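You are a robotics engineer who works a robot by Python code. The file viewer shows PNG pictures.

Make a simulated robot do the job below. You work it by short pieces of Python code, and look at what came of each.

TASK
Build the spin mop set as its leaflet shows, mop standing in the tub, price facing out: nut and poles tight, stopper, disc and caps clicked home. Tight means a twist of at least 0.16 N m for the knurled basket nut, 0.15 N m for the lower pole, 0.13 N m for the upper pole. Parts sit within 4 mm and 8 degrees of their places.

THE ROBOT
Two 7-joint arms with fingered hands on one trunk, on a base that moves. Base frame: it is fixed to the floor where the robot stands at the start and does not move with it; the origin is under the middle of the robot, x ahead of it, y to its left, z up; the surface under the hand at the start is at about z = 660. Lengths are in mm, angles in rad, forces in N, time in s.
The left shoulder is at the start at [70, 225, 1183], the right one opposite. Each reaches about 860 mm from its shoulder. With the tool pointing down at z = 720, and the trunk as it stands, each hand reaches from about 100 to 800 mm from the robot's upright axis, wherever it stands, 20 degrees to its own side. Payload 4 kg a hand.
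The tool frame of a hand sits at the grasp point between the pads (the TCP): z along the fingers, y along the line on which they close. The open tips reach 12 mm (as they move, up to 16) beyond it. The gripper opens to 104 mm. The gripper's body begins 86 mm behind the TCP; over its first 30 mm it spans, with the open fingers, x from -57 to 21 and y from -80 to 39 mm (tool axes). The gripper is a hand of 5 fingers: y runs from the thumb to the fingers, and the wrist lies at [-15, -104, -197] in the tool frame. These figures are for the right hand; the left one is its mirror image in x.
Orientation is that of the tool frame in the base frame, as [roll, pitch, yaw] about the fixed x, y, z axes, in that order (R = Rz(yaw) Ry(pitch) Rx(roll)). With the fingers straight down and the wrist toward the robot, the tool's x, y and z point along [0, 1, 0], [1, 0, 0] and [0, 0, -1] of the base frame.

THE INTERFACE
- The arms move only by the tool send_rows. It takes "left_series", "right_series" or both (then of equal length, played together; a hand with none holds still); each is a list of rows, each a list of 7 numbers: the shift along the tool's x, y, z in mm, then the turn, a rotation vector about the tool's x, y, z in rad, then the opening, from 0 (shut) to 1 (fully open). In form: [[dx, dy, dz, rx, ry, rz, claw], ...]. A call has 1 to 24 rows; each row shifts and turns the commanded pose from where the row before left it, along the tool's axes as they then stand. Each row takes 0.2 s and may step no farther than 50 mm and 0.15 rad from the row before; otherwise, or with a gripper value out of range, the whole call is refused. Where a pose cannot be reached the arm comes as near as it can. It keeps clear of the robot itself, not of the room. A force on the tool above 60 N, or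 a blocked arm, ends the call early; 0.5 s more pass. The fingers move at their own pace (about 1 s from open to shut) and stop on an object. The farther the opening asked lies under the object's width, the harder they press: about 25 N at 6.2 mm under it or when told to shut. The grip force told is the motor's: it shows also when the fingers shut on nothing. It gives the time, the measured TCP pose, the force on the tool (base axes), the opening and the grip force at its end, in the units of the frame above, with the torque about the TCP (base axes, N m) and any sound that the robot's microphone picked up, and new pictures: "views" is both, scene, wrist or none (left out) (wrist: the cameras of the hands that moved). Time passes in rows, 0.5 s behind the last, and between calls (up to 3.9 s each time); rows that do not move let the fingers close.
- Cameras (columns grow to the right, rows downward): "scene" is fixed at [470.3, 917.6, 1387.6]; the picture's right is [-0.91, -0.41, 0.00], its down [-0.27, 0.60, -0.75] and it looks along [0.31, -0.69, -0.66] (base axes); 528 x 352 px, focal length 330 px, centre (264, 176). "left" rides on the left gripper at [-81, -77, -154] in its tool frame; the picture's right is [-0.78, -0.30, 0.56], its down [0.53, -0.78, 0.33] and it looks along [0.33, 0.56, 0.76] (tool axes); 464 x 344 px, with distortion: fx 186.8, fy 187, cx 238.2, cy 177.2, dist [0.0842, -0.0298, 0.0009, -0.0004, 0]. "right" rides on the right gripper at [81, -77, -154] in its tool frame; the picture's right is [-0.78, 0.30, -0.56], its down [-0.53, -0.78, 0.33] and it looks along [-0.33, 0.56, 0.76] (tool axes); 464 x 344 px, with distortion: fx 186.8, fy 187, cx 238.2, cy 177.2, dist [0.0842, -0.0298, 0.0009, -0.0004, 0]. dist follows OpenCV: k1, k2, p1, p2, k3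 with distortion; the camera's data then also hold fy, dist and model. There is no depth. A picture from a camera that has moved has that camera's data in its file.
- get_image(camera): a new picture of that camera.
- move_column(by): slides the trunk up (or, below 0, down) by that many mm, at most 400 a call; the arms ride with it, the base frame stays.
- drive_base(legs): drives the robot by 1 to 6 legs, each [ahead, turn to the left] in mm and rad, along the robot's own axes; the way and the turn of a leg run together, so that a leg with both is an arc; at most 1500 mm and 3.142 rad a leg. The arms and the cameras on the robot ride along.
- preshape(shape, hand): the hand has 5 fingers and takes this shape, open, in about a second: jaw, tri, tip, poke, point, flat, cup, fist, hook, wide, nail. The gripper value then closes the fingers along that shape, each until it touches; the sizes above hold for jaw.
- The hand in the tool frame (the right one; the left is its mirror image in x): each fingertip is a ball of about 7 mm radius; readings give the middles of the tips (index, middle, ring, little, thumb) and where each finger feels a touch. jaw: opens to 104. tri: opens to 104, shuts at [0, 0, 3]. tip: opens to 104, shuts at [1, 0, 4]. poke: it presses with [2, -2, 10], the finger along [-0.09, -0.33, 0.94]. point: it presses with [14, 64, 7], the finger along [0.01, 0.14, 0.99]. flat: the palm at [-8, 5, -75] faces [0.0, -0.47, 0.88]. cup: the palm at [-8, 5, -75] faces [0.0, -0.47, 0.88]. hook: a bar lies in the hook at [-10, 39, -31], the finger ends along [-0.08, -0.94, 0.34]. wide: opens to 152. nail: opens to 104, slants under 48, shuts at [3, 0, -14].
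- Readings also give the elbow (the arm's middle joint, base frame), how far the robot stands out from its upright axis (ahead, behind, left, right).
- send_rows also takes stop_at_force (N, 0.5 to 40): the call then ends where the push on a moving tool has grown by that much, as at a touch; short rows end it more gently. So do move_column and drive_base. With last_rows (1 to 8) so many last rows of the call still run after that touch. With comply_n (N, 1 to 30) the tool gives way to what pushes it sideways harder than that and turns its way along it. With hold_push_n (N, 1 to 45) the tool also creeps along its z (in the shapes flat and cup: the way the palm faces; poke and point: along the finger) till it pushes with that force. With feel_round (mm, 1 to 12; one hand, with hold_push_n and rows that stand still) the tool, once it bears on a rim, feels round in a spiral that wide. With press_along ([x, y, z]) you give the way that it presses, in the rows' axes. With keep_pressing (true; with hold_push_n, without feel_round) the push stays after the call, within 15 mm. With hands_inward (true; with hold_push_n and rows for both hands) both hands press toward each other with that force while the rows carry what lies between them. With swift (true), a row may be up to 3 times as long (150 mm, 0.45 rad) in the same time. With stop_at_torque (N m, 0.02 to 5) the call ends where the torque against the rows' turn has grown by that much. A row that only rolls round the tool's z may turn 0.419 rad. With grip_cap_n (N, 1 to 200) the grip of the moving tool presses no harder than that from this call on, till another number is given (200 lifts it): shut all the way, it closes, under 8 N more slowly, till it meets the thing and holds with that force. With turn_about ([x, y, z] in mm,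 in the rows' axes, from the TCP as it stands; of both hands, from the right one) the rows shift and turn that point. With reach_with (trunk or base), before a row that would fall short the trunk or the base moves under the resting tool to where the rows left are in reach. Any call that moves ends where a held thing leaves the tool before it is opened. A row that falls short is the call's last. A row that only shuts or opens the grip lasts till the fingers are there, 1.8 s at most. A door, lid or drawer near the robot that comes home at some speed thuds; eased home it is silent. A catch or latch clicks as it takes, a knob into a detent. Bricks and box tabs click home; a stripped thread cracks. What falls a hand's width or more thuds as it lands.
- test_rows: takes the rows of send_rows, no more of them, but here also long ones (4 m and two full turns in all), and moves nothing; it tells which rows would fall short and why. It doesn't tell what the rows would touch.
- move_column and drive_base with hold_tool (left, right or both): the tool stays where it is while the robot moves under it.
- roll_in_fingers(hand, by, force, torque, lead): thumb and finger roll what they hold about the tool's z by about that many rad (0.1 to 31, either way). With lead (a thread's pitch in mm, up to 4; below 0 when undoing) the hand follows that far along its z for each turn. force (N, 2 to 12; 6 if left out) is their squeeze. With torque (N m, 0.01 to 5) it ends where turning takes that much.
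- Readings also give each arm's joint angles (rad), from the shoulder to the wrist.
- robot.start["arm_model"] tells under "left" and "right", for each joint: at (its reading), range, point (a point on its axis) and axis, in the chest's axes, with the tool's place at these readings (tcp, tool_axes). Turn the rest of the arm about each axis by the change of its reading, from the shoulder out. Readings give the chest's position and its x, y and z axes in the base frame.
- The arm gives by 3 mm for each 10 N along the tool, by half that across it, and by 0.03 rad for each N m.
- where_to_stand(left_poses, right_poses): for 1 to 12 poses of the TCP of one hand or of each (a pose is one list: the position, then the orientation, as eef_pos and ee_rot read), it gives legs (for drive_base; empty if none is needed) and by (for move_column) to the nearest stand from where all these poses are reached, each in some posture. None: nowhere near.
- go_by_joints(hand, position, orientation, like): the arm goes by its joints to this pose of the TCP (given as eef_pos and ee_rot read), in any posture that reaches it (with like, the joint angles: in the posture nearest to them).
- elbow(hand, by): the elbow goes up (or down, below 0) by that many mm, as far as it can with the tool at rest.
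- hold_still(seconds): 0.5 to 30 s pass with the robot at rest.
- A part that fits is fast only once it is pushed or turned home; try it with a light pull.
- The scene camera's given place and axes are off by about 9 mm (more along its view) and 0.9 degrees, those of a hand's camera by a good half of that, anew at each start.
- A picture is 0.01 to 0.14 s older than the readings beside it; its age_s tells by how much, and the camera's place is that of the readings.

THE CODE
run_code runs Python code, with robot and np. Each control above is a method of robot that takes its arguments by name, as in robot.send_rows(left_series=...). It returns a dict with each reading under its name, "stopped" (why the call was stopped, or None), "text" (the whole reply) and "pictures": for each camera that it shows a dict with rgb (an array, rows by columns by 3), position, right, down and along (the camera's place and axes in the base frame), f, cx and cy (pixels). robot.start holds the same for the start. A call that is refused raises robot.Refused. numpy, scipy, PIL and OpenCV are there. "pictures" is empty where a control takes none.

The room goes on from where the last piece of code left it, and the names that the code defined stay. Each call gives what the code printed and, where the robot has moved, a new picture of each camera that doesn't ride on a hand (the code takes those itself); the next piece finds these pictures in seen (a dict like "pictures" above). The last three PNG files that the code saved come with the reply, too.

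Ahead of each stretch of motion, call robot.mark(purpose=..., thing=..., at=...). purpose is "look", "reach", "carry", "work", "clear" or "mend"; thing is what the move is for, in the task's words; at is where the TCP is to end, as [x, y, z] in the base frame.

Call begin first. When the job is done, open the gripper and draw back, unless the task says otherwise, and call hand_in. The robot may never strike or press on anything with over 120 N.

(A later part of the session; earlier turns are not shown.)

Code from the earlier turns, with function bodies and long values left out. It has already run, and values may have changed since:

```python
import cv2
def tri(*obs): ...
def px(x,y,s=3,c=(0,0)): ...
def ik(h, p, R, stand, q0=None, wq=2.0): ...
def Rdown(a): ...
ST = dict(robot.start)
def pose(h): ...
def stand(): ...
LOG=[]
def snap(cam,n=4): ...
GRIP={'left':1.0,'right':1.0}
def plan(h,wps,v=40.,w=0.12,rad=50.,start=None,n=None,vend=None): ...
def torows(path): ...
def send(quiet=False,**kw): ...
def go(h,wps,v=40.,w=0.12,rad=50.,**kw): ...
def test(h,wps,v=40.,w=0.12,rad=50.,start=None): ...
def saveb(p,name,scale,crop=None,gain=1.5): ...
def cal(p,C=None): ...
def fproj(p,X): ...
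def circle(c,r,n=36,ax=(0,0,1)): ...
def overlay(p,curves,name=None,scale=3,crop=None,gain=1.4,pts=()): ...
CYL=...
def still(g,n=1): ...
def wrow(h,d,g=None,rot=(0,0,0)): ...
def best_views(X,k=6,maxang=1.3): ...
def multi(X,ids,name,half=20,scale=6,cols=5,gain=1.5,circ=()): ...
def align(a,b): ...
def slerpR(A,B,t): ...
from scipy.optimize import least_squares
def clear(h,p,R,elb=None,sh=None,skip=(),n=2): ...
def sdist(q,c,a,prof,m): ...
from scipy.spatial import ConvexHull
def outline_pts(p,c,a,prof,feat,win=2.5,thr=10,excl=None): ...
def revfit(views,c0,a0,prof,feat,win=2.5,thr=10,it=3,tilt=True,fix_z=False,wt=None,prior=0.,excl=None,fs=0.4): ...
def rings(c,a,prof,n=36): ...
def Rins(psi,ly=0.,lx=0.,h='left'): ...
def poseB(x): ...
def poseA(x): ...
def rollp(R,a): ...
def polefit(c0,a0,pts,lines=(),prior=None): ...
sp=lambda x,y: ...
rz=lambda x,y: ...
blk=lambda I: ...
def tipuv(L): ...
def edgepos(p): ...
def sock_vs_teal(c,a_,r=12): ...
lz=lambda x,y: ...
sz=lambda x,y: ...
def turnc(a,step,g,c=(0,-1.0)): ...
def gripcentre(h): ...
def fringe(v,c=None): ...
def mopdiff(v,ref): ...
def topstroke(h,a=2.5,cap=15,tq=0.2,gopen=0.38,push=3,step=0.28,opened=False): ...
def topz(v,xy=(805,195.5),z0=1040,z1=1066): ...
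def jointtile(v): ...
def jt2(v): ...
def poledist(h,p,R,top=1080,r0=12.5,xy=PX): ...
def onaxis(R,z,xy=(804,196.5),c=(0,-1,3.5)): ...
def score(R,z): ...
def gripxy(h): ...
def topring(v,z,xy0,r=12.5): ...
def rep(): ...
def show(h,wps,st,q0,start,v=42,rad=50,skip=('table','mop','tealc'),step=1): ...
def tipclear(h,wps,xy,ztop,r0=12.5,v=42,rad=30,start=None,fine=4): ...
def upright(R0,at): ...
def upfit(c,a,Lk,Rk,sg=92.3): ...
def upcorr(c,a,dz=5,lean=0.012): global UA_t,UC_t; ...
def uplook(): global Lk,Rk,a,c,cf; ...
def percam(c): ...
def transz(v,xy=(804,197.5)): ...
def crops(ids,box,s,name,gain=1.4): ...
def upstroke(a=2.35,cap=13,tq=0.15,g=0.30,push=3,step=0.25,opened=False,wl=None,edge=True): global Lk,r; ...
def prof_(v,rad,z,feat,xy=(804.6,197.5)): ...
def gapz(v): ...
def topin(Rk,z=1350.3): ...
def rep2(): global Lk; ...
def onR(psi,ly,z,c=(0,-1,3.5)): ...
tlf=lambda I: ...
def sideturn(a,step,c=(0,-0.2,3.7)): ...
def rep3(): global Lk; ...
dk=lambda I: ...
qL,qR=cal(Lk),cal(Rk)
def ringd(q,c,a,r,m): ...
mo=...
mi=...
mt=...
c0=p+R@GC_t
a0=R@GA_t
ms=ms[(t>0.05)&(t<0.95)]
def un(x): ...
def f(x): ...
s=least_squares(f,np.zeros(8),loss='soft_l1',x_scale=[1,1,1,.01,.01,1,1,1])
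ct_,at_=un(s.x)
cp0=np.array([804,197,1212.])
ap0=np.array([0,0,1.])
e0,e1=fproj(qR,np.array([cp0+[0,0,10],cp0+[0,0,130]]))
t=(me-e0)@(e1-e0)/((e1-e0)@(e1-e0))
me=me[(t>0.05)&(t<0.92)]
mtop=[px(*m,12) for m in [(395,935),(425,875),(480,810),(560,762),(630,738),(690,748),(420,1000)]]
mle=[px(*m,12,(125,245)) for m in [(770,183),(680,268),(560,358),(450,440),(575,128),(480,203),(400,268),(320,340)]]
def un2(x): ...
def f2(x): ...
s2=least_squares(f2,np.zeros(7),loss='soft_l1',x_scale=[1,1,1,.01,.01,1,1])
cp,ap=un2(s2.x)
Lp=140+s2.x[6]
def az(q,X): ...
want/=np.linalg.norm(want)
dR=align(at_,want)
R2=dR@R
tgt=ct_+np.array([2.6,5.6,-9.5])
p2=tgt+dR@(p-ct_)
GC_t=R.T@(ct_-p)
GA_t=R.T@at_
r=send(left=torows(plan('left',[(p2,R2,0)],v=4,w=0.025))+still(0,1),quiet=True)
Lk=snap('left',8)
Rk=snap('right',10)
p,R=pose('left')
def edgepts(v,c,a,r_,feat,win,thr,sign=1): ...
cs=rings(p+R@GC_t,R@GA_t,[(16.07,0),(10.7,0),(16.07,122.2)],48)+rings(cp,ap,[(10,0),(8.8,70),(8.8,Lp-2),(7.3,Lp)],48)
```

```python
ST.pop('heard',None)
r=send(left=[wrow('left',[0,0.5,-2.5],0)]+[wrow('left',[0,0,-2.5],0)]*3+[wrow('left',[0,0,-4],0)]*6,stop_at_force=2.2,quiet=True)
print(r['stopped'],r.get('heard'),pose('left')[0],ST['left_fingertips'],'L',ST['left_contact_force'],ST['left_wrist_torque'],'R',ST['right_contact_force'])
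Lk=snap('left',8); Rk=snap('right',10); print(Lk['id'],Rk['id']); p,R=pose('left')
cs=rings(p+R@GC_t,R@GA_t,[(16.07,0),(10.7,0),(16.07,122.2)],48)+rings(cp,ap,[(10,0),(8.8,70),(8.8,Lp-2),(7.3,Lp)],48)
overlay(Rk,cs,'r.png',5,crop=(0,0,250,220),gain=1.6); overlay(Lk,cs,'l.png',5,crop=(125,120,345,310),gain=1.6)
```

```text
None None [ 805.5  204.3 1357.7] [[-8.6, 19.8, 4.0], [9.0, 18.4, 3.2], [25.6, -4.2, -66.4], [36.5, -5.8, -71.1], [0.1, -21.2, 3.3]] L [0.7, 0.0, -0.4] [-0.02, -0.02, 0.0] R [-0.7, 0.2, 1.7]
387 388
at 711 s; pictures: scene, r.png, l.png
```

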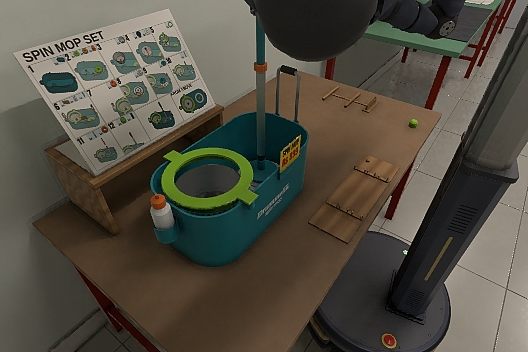

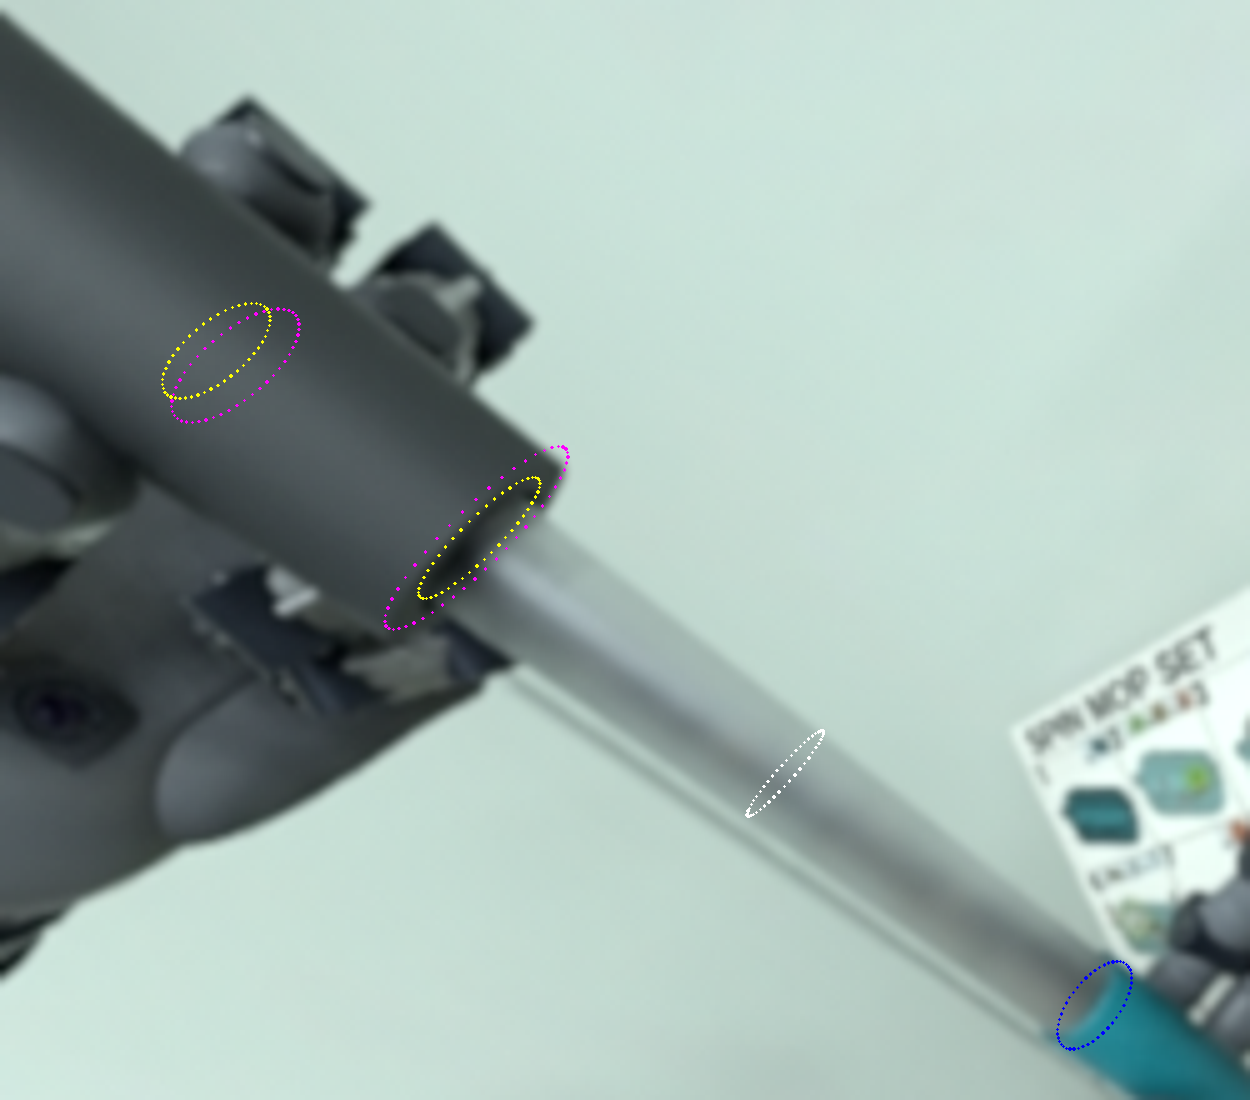

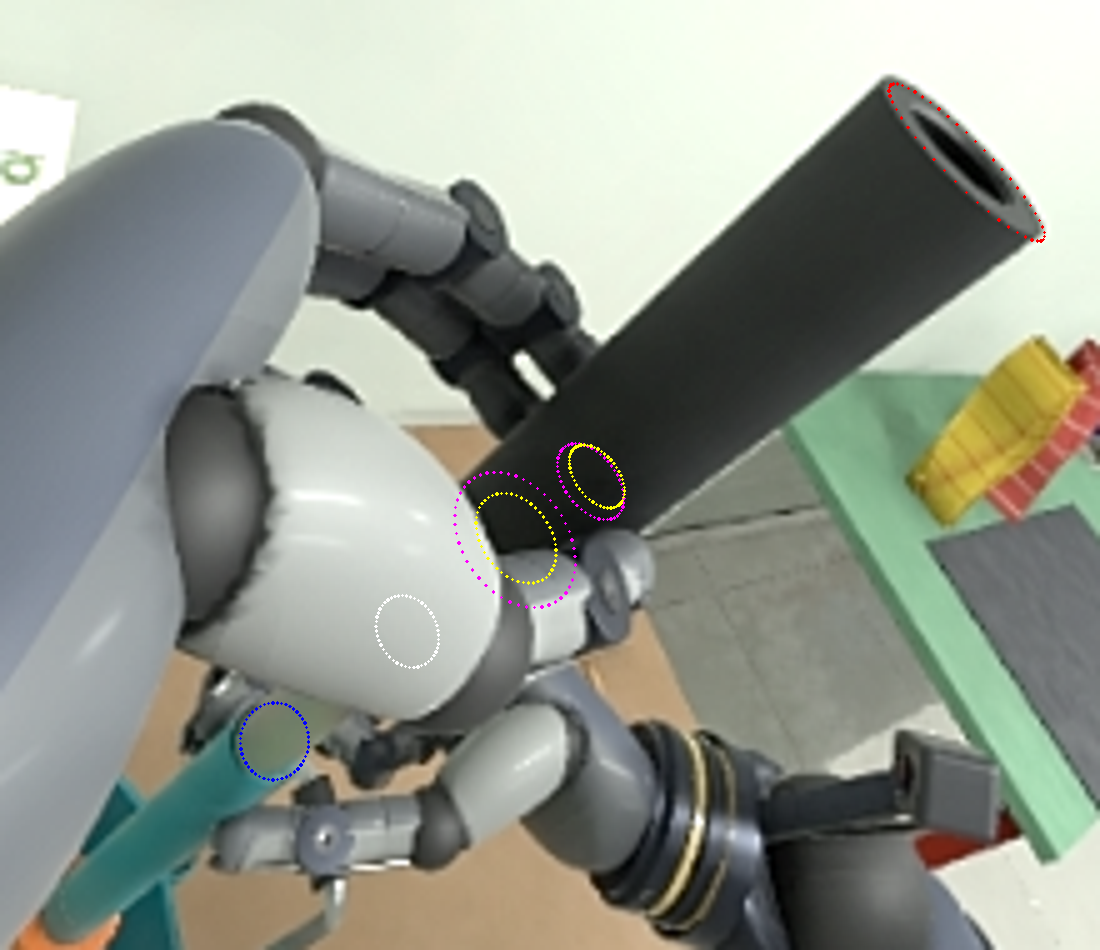

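```python
ST.pop('heard',None)
r=send(left=[wrow('left',[0.08,0.0,-10],0)]*10+[wrow('left',[0,0,-4],0)]*6,stop_at_force=3.0,grip_cap_n=9,quiet=True)
print(r['stopped'],r.get('heard'),'out of reach' in r['text'],pose('left')[0],ST['left_fingertips'],'L',ST['left_contact_force'],ST['left_wrist_torque'],'R',ST['right_contact_force'])
Lk=snap('left',8); Rk=snap('right',10); print(Lk['id'],Rk['id']); p,R=pose('left')
cs=rings(cp,ap,[(10,0),(16,0),(16,122),(8.8,Lp-2),(7.3,Lp)],48)
overlay(Rk,cs,'r.png',4,crop=(0,30,290,260),gain=1.6); overlay(Lk,cs,'l.png',5,crop=(125,90,375,310),gain=1.6)
```

```text
stopped in row 15 (left hand): the force on the tool changed by as much as was asked; the commanded pose now lies on the row's line, as far along as the tool got None False [ 807.2  204.1 1246.2] [[-8.5, 20.0, 4.4], [8.8, 18.9, 3.4], [25.6, -4.2, -66.4], [36.5, -5.8, -71.1], [0.1, -21.2, 3.3]] L [0.1, -0.3, 0.3] [0.0, 0.02, 0.0] R [-0.3, -1.1, 0.9]
389 390
at 716 s; pictures: scene, r.png, l.png
```

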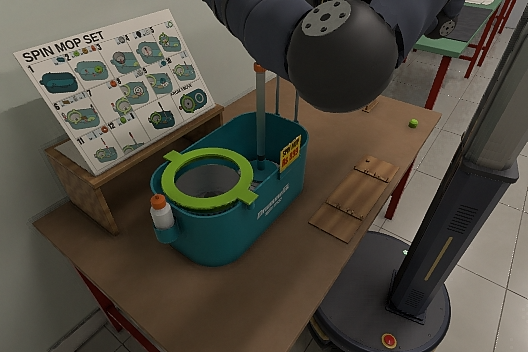

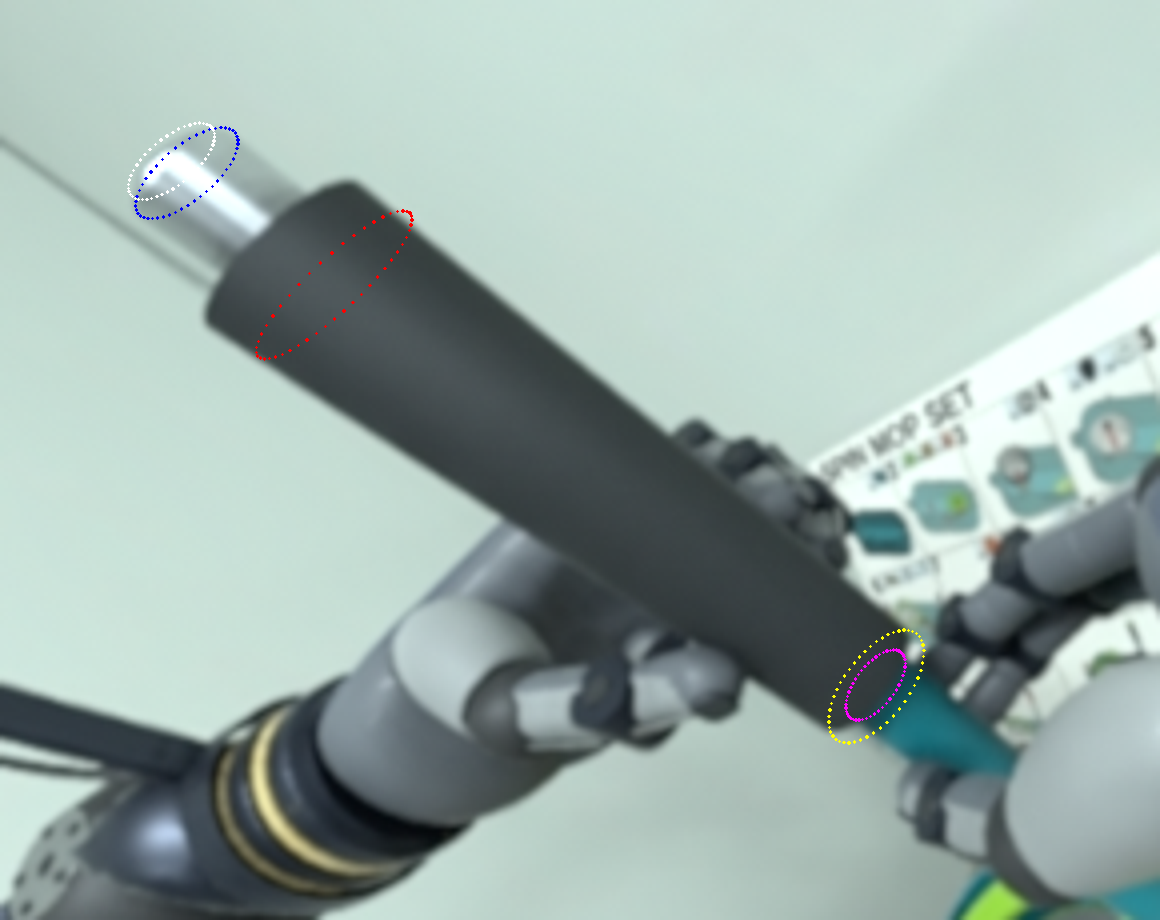

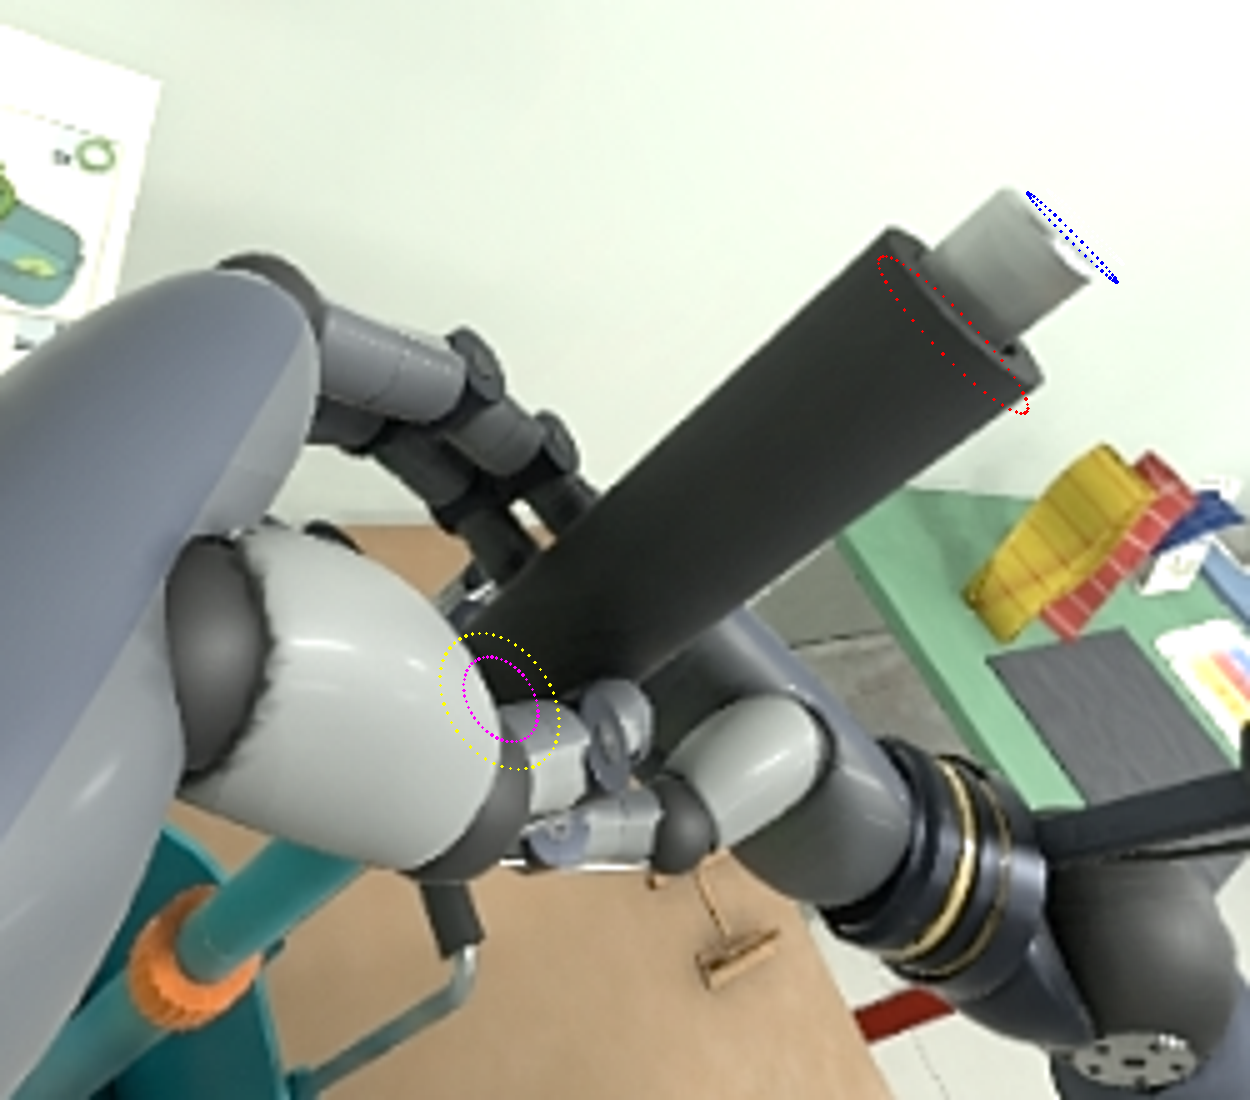

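```python
S=snap('scene',10); X0=np.array([392,-385,675.]); bv=best_views(X0,14); print(bv)
ids=[i for _,i,_ in bv][:8]+[312,S['id']]
multi(X0,ids,'m.png',half=16,scale=9,cols=5,gain=1.3,circ=rings([392,-385,661],[0,0,1.],[(16,0),(16,26)]))
```

```text
[(np.float64(1.63), 203, 'right'), (np.float64(1.72), 202, 'right'), (np.float64(1.75), 204, 'right'), (np.float64(1.84), 103, 'left'), (np.float64(2.36), 97, 'left'), (np.float64(2.45), 92, 'left'), (np.float64(3.03), 2, 'right'), (np.float64(4.33), 302, 'left'), (np.float64(4.49), 0, 'scene'), (np.float64(4.49), 3, 'scene'), (np.float64(4.49), 6, 'scene'), (np.float64(4.49), 10, 'scene'), (np.float64(4.49), 12, 'scene'), (np.float64(4.49), 14, 'scene')]
at 716 s; pictures: m.png
```

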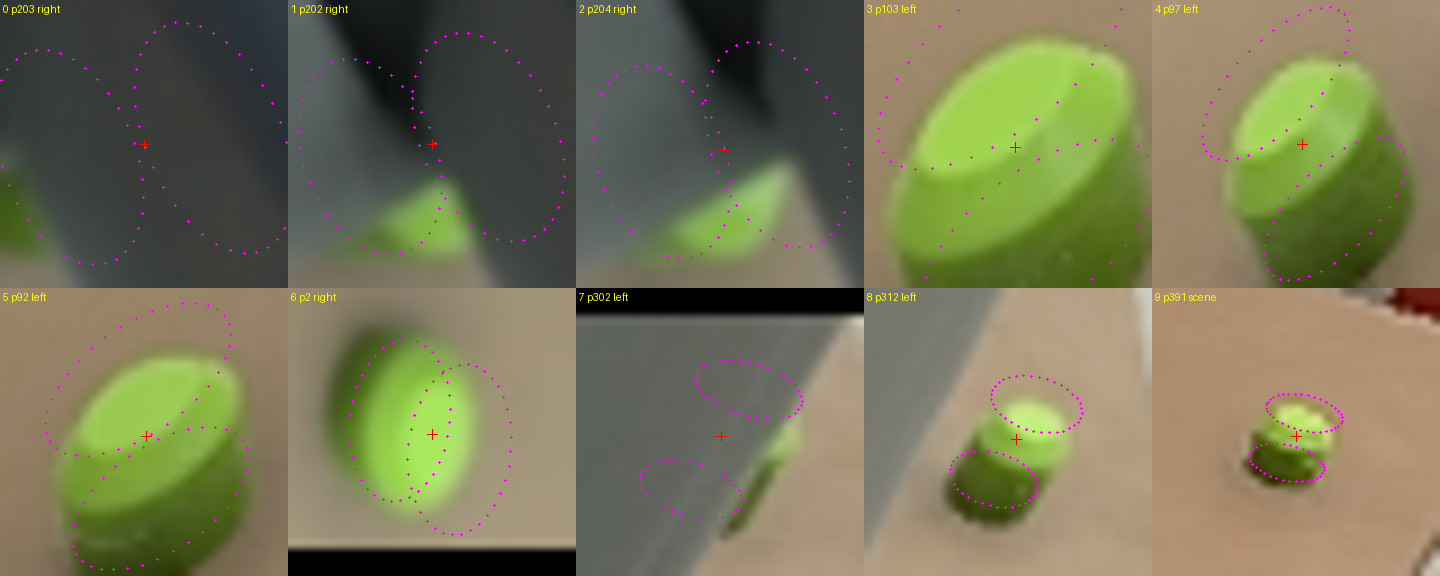

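```python
views=[LOG[103],LOG[97],LOG[92],LOG[2],LOG[312],S]
gf=lambda I:I[...,1]-0.5*(I[...,0]+I[...,2])
best=[]
for r_ in (16,17,18):
  for h1,h2,r2 in ((14,20,12),(16,22,12),(18,24,12),(16,22,13.5)):
    t=revfit(views,[395,-380,661],[0,0,1],[(r_,0),(r_,h1),(r2,h2)],gf,tilt=False,fix_z=True,thr=8,win=4,it=4)
    best.append((round(np.mean([x[1] for x in t[2]]),3),r_,h1,h2,r2,t[0].round(1),[x[2] for x in t[2]]))
best.sort(key=lambda t:t[0]); [print(b) for b in best[:5]]
b=best[0]; CAPG=[(b[1],0),(b[1],b[2]),(b[4],b[3])]; GCc=b[5]
multi(GCc+[0,0,11],[v['id'] for v in views],'m.png',half=24,scale=8,cols=3,gain=1.3,circ=rings(GCc,[0,0,1.],CAPG))
```

```text
(np.float64(0.335), 16, 18, 24, 12, array([ 393.3, -377.3,  661. ]), [0.05, 0.03, 0.03, -0.29, -0.08, -0.2])
(np.float64(0.347), 16, 16, 22, 13.5, array([ 393.2, -378. ,  661. ]), [0.29, 0.19, 0.17, -0.3, -0.02, -0.19])
(np.float64(0.363), 16, 16, 22, 12, array([ 393.2, -379.6,  661. ]), [0.21, 0.16, 0.46, -0.22, 0.01, 0.02])
(np.float64(0.45), 18, 16, 22, 13.5, array([ 394.9, -379.3,  661. ]), [0.01, 0.23, 0.02, -0.63, -0.31, -0.18])
(np.float64(0.46), 17, 18, 24, 12, array([ 392.7, -377.6,  661. ]), [-0.06, -0.36, -0.55, -0.7, -0.27, -0.44])
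at 716 s; pictures: m.png
```

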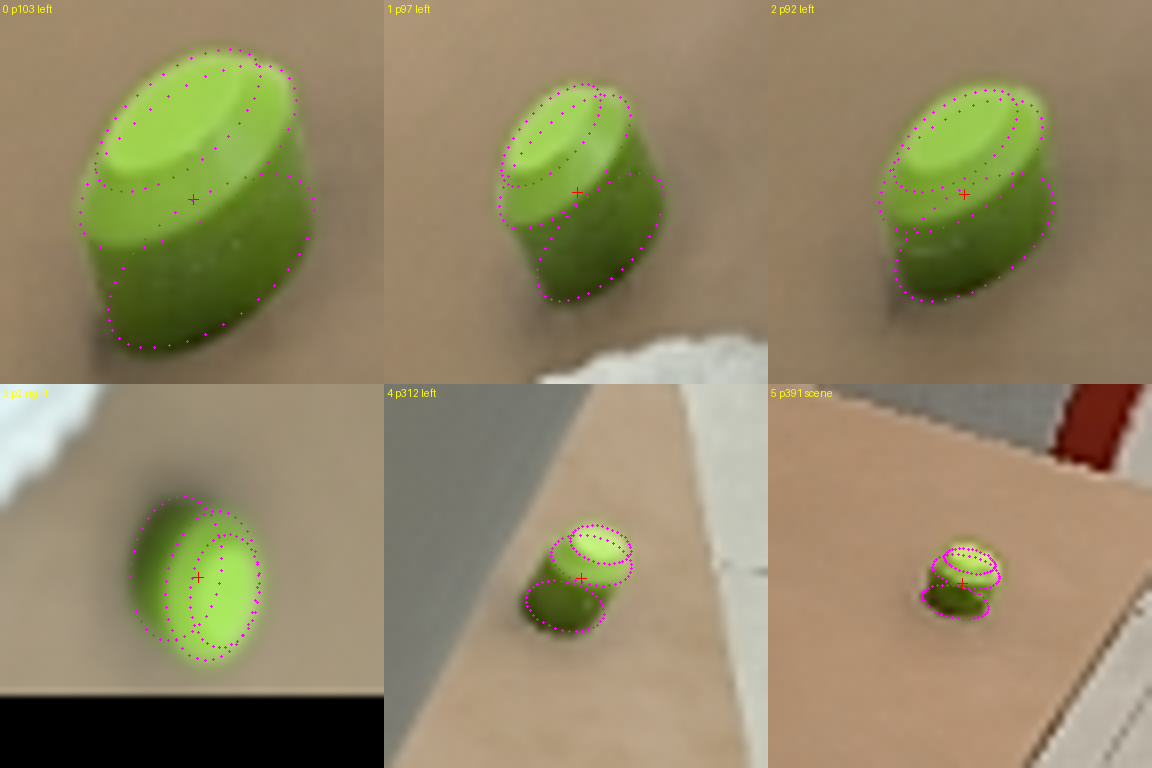

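```python
GCc=np.array([393.4,-377.8,661.]); CAPG=[(16,0),(16,18),(11,24)]
CYL.pop('gcap',None); CYL['pole']=(np.array([803.5,197.3,0.]),16,1352)
st=stand(); pr,Rr_=pose('right'); q0=np.array(ST['right_joint angles']); GRIP['right']=0.36
def tr(wps,q0,start):
    q=np.array(q0,float); Q=[]; es=[]; cl=[]; dt=[]
    for p,R,g in plan('right',wps,v=45,start=start):
        q,e,pts=ik('right',p,R,st,q); Q.append(q); es.append(e); cl.append(clear('right',p,R,pts[3],pts[1],skip=('table',),n=1)[0]); w=p+R@[-15,-104,-197]; dt.append(np.hypot(*(w[:2]-st[:2])))
    Q=np.array(Q); return Q[-1],'e %d cl %s q6 %.2f..%.2f q4 %.2f dq %.2f wr %d n %d'%(max(es),min(cl),Q[:,5].min(),Q[:,5].max(),Q[:,3].max(),np.abs(np.diff(Q,axis=0)).max(),min(dt),len(Q))
for yc in (-1.8,-1.4,-1.0,-0.6,-0.2,0.2):
    Rg=Rdown(yc); pG=np.r_[GCc[:2],673.8]-Rg@[0,-1,0]
    wA=[(pr+[-8,-55,8],Rins(1.36,-0.35,0,'right'),0.4),([690,-130,1080],slerpR(Rr_,Rg,0.45),0.45),([480,-340,880],slerpR(Rr_,Rg,0.9),0.5),(pG+[0,0,50],Rg,0.5),(pG,Rg,0.5)]
    qG,s=tr(wA,q0,None); print(yc,'A',s,qG)
    for yt in (0.4,1.0):
        Rt=Rdown(yt); pTp=np.array([803,198,1378.])
        wB=[(pG+[5,0,90],Rg,0),([620,-300,1000],Rdown(yc+(yt-yc)*0.35),0),([785,-40,1300],Rdown(yc+(yt-yc)*0.8),0),(pTp+[0,-45,25],Rt,0),(pTp,Rt,0)]
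        qT,s=tr(wB,qG,(pG,Rg)); print('     B',yt,s,qT)
GRIP['right']=0
```

```text
-1.8 A e 8 cl (22, 'fing', 'pole') q6 -1.08..-0.55 q4 2.49 dq 0.23 wr 312 n 24 [-0.5   0.27  0.1   0.93 -0.56 -0.67  2.28]
     B 0.4 e 36 cl (52, 'fing', 'pole') q6 -1.99..-0.67 q4 2.49 dq 0.29 wr 347 n 28 [ 1.5   0.09 -1.05  1.91  1.01 -1.87  1.13]
     B 1.0 e 36 cl (52, 'fing', 'pole') q6 -1.74..-0.67 q4 2.49 dq 0.37 wr 372 n 29 [ 1.39  0.16 -0.92  1.86  1.2  -1.66  0.48]
-1.4 A e 0 cl (22, 'fing', 'pole') q6 -0.84..-0.32 q4 2.49 dq 0.24 wr 315 n 24 [-0.53  0.17  0.36  0.89 -1.04 -0.32  2.17]
     B 0.4 e 38 cl (52, 'fing', 'pole') q6 -1.99..-0.32 q4 2.49 dq 0.36 wr 349 n 28 [ 1.48  0.08 -1.03  1.91  0.99 -1.9   1.11]
     B 1.0 e 65 cl (52, 'fing', 'pole') q6 -1.05..-0.32 q4 2.49 dq 0.45 wr 387 n 28 [-1.13  2.55  1.5   2.05  1.65 -0.87  0.54]
-1.0 A e 0 cl (22, 'fing', 'pole') q6 -0.78..0.15 q4 2.46 dq 0.25 wr 315 n 24 [-0.49  0.11  0.65  0.79 -0.4   0.15  0.95]
     B 0.4 e 36 cl (52, 'fing', 'pole') q6 -1.99..0.15 q4 2.49 dq 0.38 wr 351 n 28 [ 1.46  0.07 -1.02  1.91  0.97 -1.91  1.1 ]
     B 1.0 e 65 cl (52, 'fing', 'pole') q6 -0.99..0.15 q4 2.49 dq 0.43 wr 399 n 28 [-1.13  2.55  1.5   2.05  1.65 -0.87  0.54]
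-0.6 A e 0 cl (22, 'fing', 'pole') q6 -0.75..0.43 q4 2.43 dq 0.40 wr 315 n 24 [-0.53  0.42 -0.08  0.62  0.48  0.43  0.46]
     B 0.4 e 31 cl (52, 'fing', 'pole') q6 -1.99..0.43 q4 2.49 dq 0.34 wr 352 n 28 [ 1.45  0.06 -1.    1.91  0.96 -1.93  1.09]
     B 1.0 e 65 cl (52, 'fing', 'pole') q6 -0.99..0.43 q4 2.49 dq 0.37 wr 399 n 28 [-1.13  2.55  1.5   2.05  1.65 -0.87  0.54]
-0.2 A e 0 cl (22, 'fing', 'pole') q6 -0.82..-0.20 q4 2.39 dq 0.74 wr 315 n 24 [-0.32  0.35  0.82  0.26  2.04 -0.82 -2.37]
     B 0.4 e 24 cl (52, 'fing', 'pole') q6 -1.99..-0.42 q4 2.49 dq 0.39 wr 353 n 28 [ 1.44  0.06 -1.    1.91  0.95 -1.93  1.09]
     B 1.0 e 0 cl (52, 'fing', 'pole') q6 -1.90..-0.45 q4 2.49 dq 0.39 wr 399 n 28 [ 1.26  0.05 -0.77  1.86  1.07 -1.82  0.41]
0.2 A e 13 cl (22, 'fing', 'pole') q6 -0.72..1.00 q4 2.35 dq 1.63 wr 315 n 24 [-0.27  0.46  0.57  0.13 -1.09  0.97  0.58]
     B 0.4 e 154 cl (52, 'fing', 'pole') q6 0.45..1.99 q4 2.49 dq 0.66 wr 353 n 28 [ 0.78 -0.35 -0.24  1.94 -2.84  1.99  2.98]
     B 1.0 e 83 cl (52, 'fing', 'pole') q6 0.53..1.99 q4 2.44 dq 0.66 wr 399 n 28 [ 0.9  -0.34 -0.4   1.81 -2.65  1.99  2.98]
at 716 s; pictures: none, as the robot has not moved
```

```python
def cost(wps,q0,start):
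    q=np.array(q0,float); Q=[]; es=[]; cl=[]
    P_=plan('right',wps,v=70,w=0.2,start=start)
    for p,R,g in P_:
        q,e,pts=ik('right',p,R,st,q); Q.append(q); es.append(e); cl.append(clear('right',p,R,pts[3],pts[1],skip=('table','pole'),n=1)[0][0])
    Q=np.array(Q); L_=sum(np.linalg.norm(a[0]-b[0]) for a,b in zip(P_[:-1],P_[1:]))
    return L_/100+max(es)+30*max(0,Q[:,3].max()-2.33)+30*max(0,Q[:,5].max()+0.5)+30*max(0,-1.85-Q[:-2,5].min())+10*max(0,np.abs(np.diff(Q,axis=0)).max()-0.4)+0.2*max(0,50-min(cl)),Q[-1]
rng=np.random.default_rng(1); GRIP['right']=0.36
yc=-1.75; Rg=Rdown(yc); pG=np.r_[GCc[:2],673.8]-Rg@[0,-1,0]
def mkA(x): return [(pr+[-6,-55,6],Rins(1.33,-0.35,0,'right'),0.4),(x[:3],slerpR(Rr_,Rg,x[3]),0.45),(x[4:7],slerpR(Rr_,Rg,x[7]),0.5),(pG+[0,0,52],Rg,0.5)]
def search(mk,x,sc,q0,start,extra,n=70):
    b,qe=cost(mk(x)+extra,q0,start)
    for i in range(n):
        y=x+rng.normal(size=len(x))*sc*(1 if i<n*0.6 else 0.4); y[3]=np.clip(y[3],0.05,0.95); y[7]=np.clip(y[7],y[3],1)
        c_,q_=cost(mk(y)+extra,q0,start)
        if c_<b: b,x,qe=c_,y,q_
    return b,x,qe
sc=np.array([25,25,25,.05,25,25,25,.04])
b,xA,qG=search(mkA,np.array([720,-150,1030,0.45,490,-350,830,0.9]),sc,q0,None,[(pG,Rg,0.5)]); print(b,xA,tr(mkA(xA)+[(pG,Rg,0.5)],q0,None))
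yt=0.8; Rt=Rdown(yt); pTp=np.array([803,198,1380.])
def mkB(x): return [(pG+[5,0,80],Rg,0),(x[:3],Rdown(yc+(yt-yc)*x[3]),0),(x[4:7],Rdown(yc+(yt-yc)*x[7]),0),(pTp+[0,-50,22],Rt,0),(pTp,Rt,0)]
b,xB,qT=search(mkB,np.array([730,-330,950,0.4,850,-60,1250,0.85]),sc,qG,(pG,Rg),[]); print(b,xB,tr(mkB(xB),qG,(pG,Rg)))
test('right',mkA(xA)+[(pG,Rg,0.5)],v=45); GRIP['right']=0
```

```text
9.066516064593444 [ 666.48  -96.56  946.57    0.46  455.49 -299.01  746.21    0.97] (array([-0.49,  0.18,  0.3 ,  0.93, -0.68, -0.58,  2.14]), "e 0 cl (22, 'fing', 'pole') q6 -0.86..-0.55 q4 2.33 dq 0.22 wr 289 n 24")
11.923046288174277 [ 703.69 -341.11  968.41    0.45  815.69 -124.89 1254.68    0.92] (array([ 1.36,  0.09, -0.88,  1.89,  1.05, -1.8 ,  0.66]), "e 0 cl (54, 'fing', 'pole') q6 -1.85..-0.58 q4 2.31 dq 0.26 wr 381 n 32")
every row is in reach
right fingertips at the last pose, as now bent (base frame): [[399.0, -394.0, 670.0], [381.0, -392.0, 670.0], [369.0, -370.0, 739.0], [357.0, -368.0, 744.0], [396.0, -363.0, 671.0]]
at 716 s; pictures: scene
```

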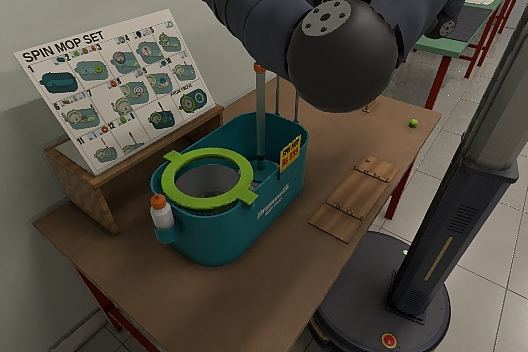

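```python
robot.mark(purpose='clear',thing='upper pole',at=[798.,139.,1190.])
r=send(right=still(0.2)+still(0.4),left=[wrow('left',[0,0,-0.7],0)]*2,quiet=True); print(r['stopped'],r.get('heard'),ST['left_contact_force'])
robot.mark(purpose='reach',thing='green cap',at=[float(v) for v in pG])
wA=mkA(xA); print(tipclear('right',wA[:2],(803.5,197.3),1205,10))
r=go('right',wA,v=45,quiet=True); print(r['stopped'],r.get('heard'),'out of reach' in r['text'],pose('right')[0],ST['right_joint angles'],'L',ST['left_contact_force'],pose('left')[0],stand())
Rk=snap('right',8); Lk=snap('left',8); S=snap('scene',8); print(Rk['id'],Lk['id'],S['id'])
t=revfit([Rk],GCc,[0,0,1],CAPG,gf,tilt=False,fix_z=True,thr=8,win=4,it=4); print(t)
overlay(Rk,rings(t[0],[0,0,1.],CAPG),'r.png',4,crop=(120,120,340,320))
overlay(Lk,[],'l.png',2)
```

```text
None None [0.5, -0.4, 2.5]
9.6
None None False [ 391.3 -378.8  724.5] [-0.689, 0.297, 0.138, 1.257, -0.443, -0.78, 2.14] L [0.8, -0.9, 2.1] [ 805.   204.2 1245.1] (359.6, 121.9, np.float64(-0.01860157495023858), 1435.5)
392 393 394
(array([ 395.95, -376.23,  661.  ]), array([0., 0., 1.]), [(84, 0.24, 0.07)])
at 723 s; pictures: scene, r.png, l.png
```

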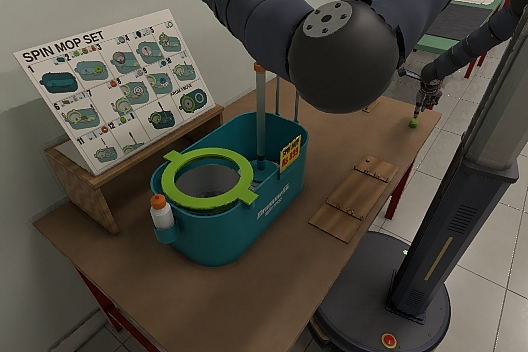

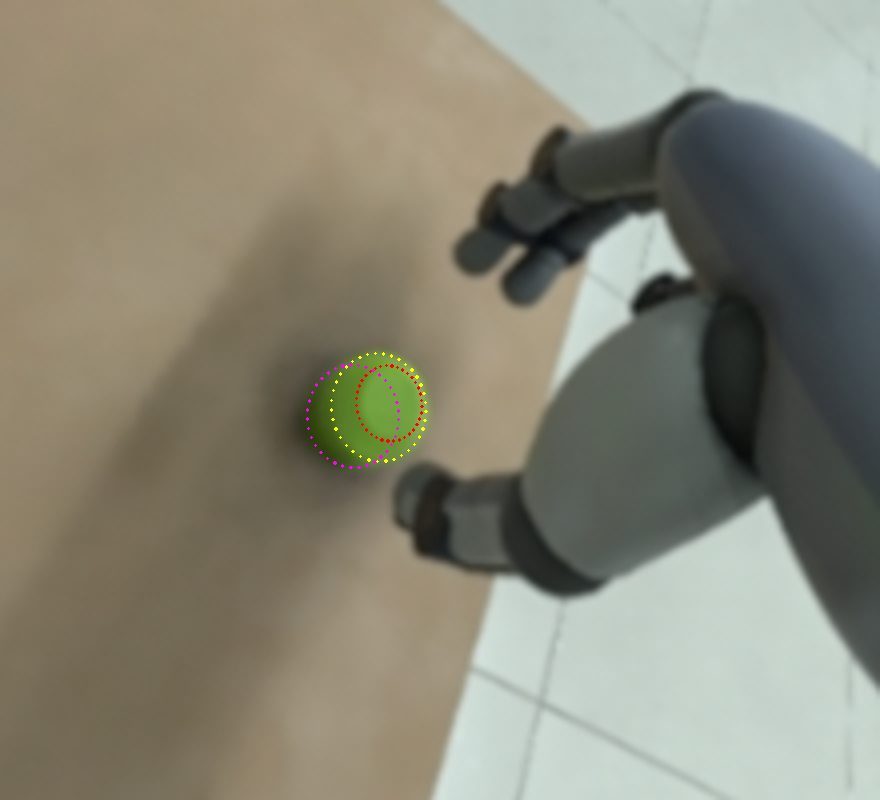

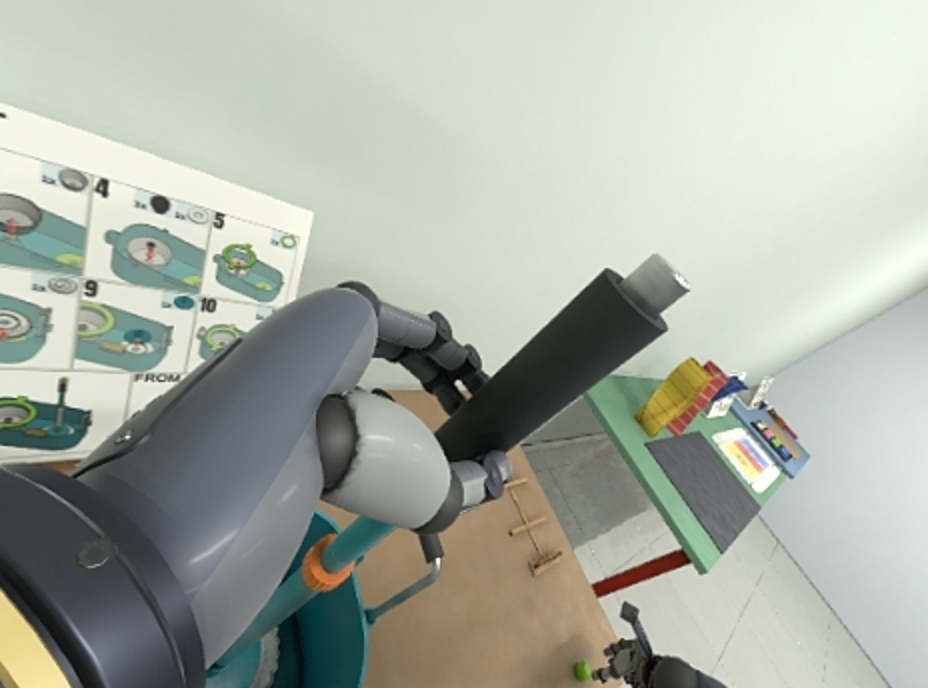

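```python
GCc=t[0].copy(); pG=np.r_[GCc[:2],674.2]-Rg@[0.3,-0.3,0]
r=go('right',[(pG,Rg,0.45)],v=20,quiet=True)
r=send(right=still(0.0,4),grip_cap_n=18,quiet=True)
p,R=pose('right'); c_,rr=gripcentre('right'); print(p,c_,rr,ST['right_grasp_force'],ST['right_contact_force'],ST['right_touch'],gripxy('right')[2])
CP_t=np.r_[c_,p[2]-661]
Rk=snap('right',8); t=revfit([Rk],p+R@CP_t,[0,0,1],CAPG,gf,tilt=False,fix_z=True,thr=8,win=3); print(t,R.T@(t[0]-p))
if 18.5<rr<24:
    pTp=np.array([803.0,197.5,1366.])-Rt@CP_t
    robot.mark(purpose='carry',thing='green cap',at=[803.,198.,1350.])
    wB=mkB(xB); tt=robot.test_rows(right_series=torows(plan('right',wB,v=90,w=0.25)))['text']; print(tt[:120])
    if tt.startswith('every'):
        r=send(right=torows(plan('right',wB,v=45))+still(0,1),quiet=True); print(r['stopped'],r.get('heard'),'out of reach' in r['text'],pose('right')[0],ST['right_joint angles'],gripcentre('right'),'L',ST['left_contact_force'],stand())
        Lk=snap('left',8); Rk=snap('right',10); print(Lk['id'],Rk['id'])
        saveb(Rk,'r.png',10,crop=(165,165,275,255),gain=1.7); saveb(Lk,'l.png',8,crop=(280,50,420,180),gain=1.3)
```

```text
[ 396.5 -377.2  676. ] [-2.85 -2.89] 20.625157448209226 12.4 [-0.6, 0.4, 0.5] [[5.4, 10.4, 2.7], [-8.1, 13.1, 2.5], None, None, [-1.3, -18.0, 2.7]] [ -67. -118.   72.]
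(array([ 394.41, -374.55,  660.98]), array([0., 0., 1.]), [(71, 0.3, 0.18)]) [-2.59 -2.27 15.  ]
every row is in reach
right fingertips at the last pose, as now bent (base frame): [[809.0, 217.0, 1376.0], [824.0, 207.
None None False [ 805.7  200.2 1380.6] [1.489, 0.19, -1.044, 1.878, 1.18, -1.621, 0.735] (array([-2.94, -2.44]), np.float64(19.700878256771702)) L [0.3, -0.2, 3.7] (360.2, 122.9, np.float64(-0.01860157495023858), 1440.1)
396 397
at 734 s; pictures: scene, r.png, l.png
```

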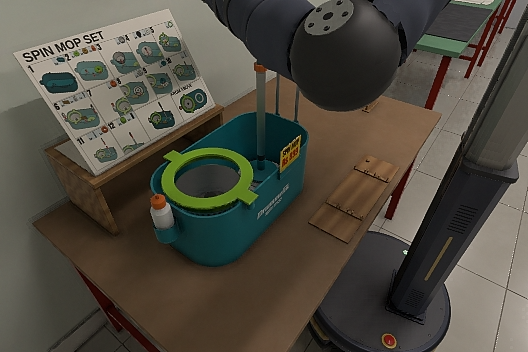

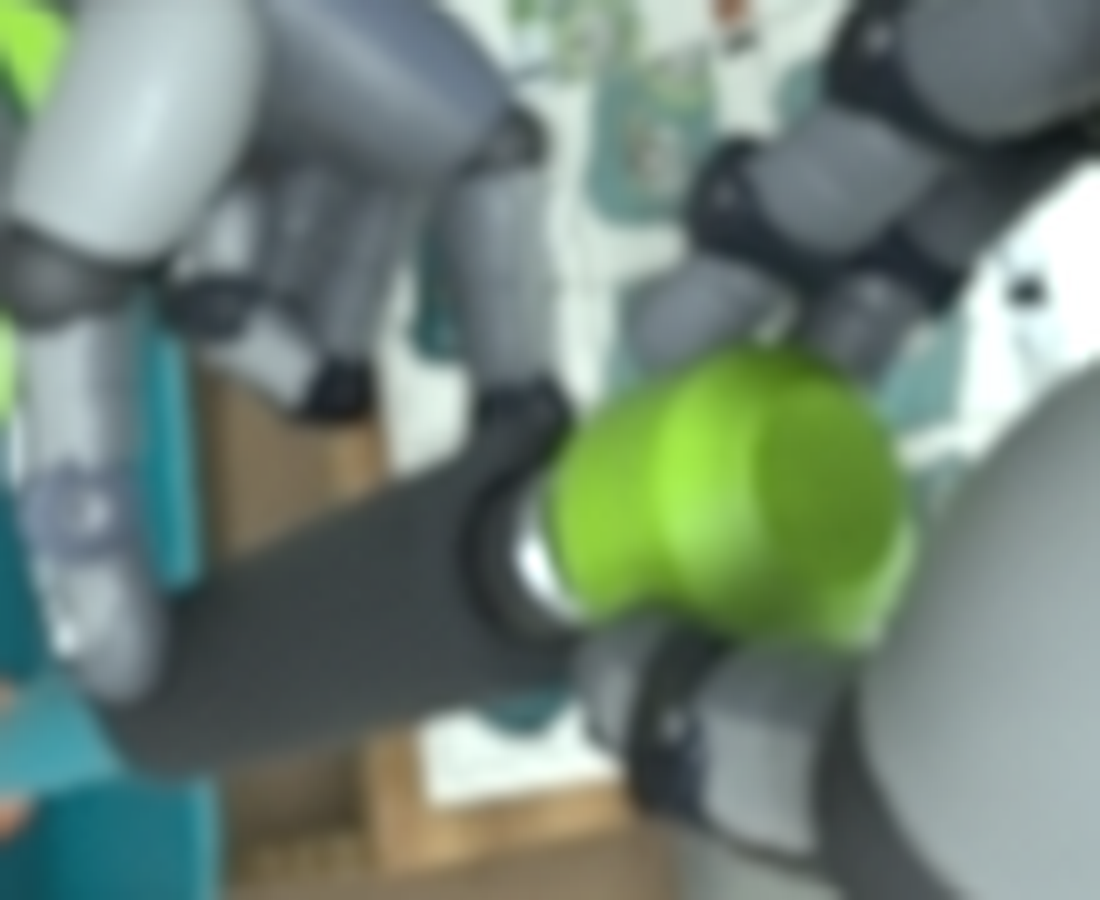

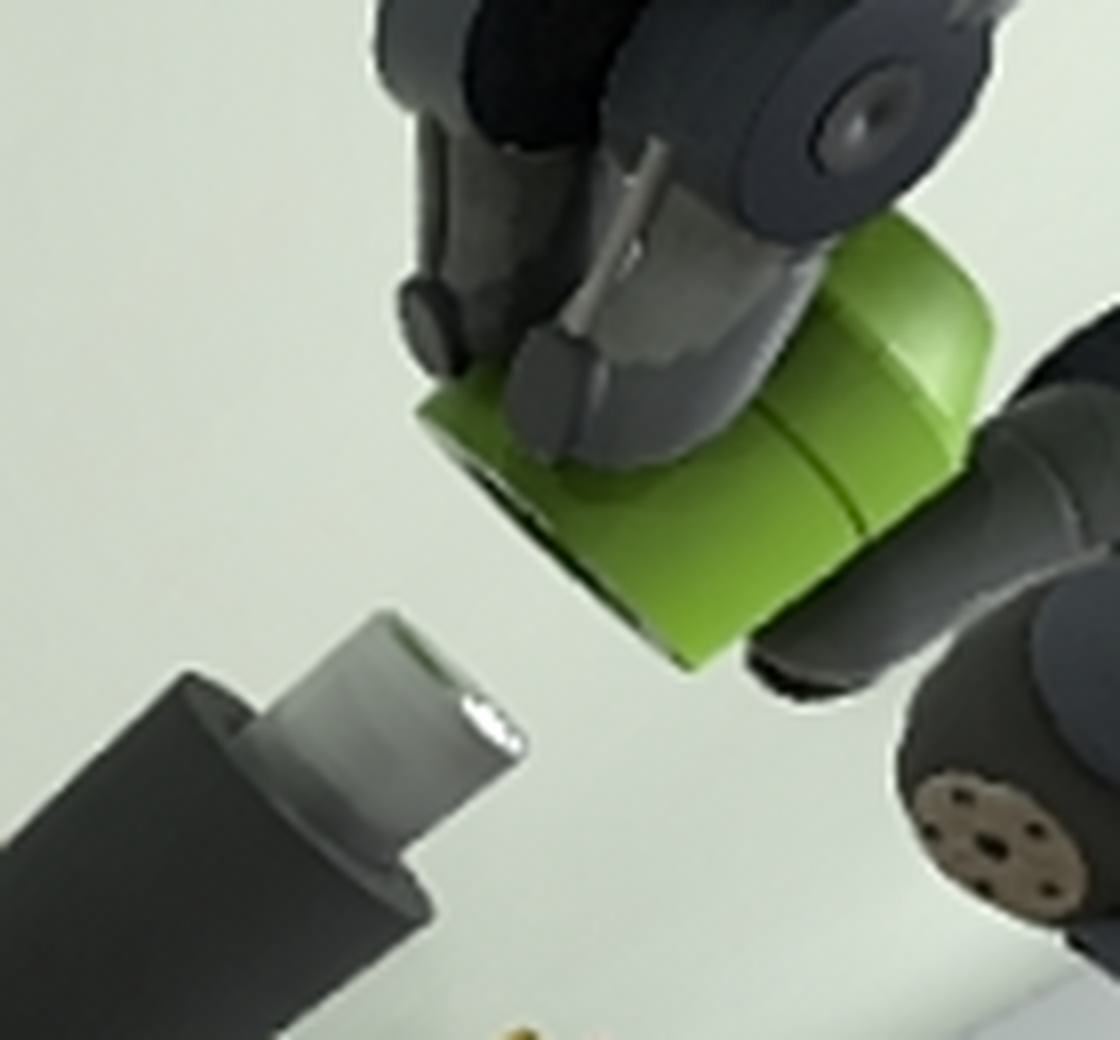

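```python
gf=lambda I:I[...,1]-0.5*(I[...,0]+I[...,2])
def capfit(c0=None,a0=np.array([0,0,1.])):
    p,R=pose('right'); c0=p+R@CP_t if c0 is None else c0
    cc,ca,i1=revfit([Lk,Rk],c0,a0,CAPG,lambda I:I[...,1]-I[...,2],win=4,thr=22,it=5,prior=2)
    return cc,ca,i1
qL,qR=cal(Lk),cal(Rk)
b=tri((qL,*px(554,542,8,(280,50))),(qR,*px(655,508,10,(165,165)))); print('cap bottom rough',b)
cc,ca,i1=capfit(b[0]); print('cap',cc,ca,i1)
tt=tri((qL,*px(311,793,8,(280,50))),(qR,*px(532,552,10,(165,165)))); print('tube top rough',tt)
tc,ta,i2=revfit([Lk,Rk],tt[0]-[0,0,122],[0,0,1],[(16,55),(16,122)],dk,win=3,thr=14,it=4,prior=10); tt2=tc+122*ta; print('tube top',tt2,ta,i2)
print('offset',(tt2+ta*(cc[2]-tt2[2])-cc))
cs=rings(cc,ca,CAPG,48)+rings(tt2,ta,[(16,0),(16,-40),(8.8,13.5)],48)
overlay(Rk,cs,'r.png',10,crop=(165,165,275,255),gain=1.7); overlay(Lk,cs,'l.png',8,crop=(270,50,420,200),gain=1.3)
```

```text
cap bottom rough (array([ 803.53,  200.5 , 1364.71]), array([1.1, 1.1]))
cap [ 805.53  196.42 1365.59] [0.01 0.02 1.  ] [(48, 0.17, -0.12), (66, 0.36, -0.08)]
tube top rough (array([ 801.04,  200.32, 1338.82]), array([0.37, 0.37]))
tube top [ 801.98  198.75 1338.5 ] [ 0.   -0.01  1.  ] [(159, 0.2, -0.17), (40, 0.3, 0.04)]
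offset [-3.43  2.19 -0.  ]
at 734 s; pictures: r.png, l.png
```

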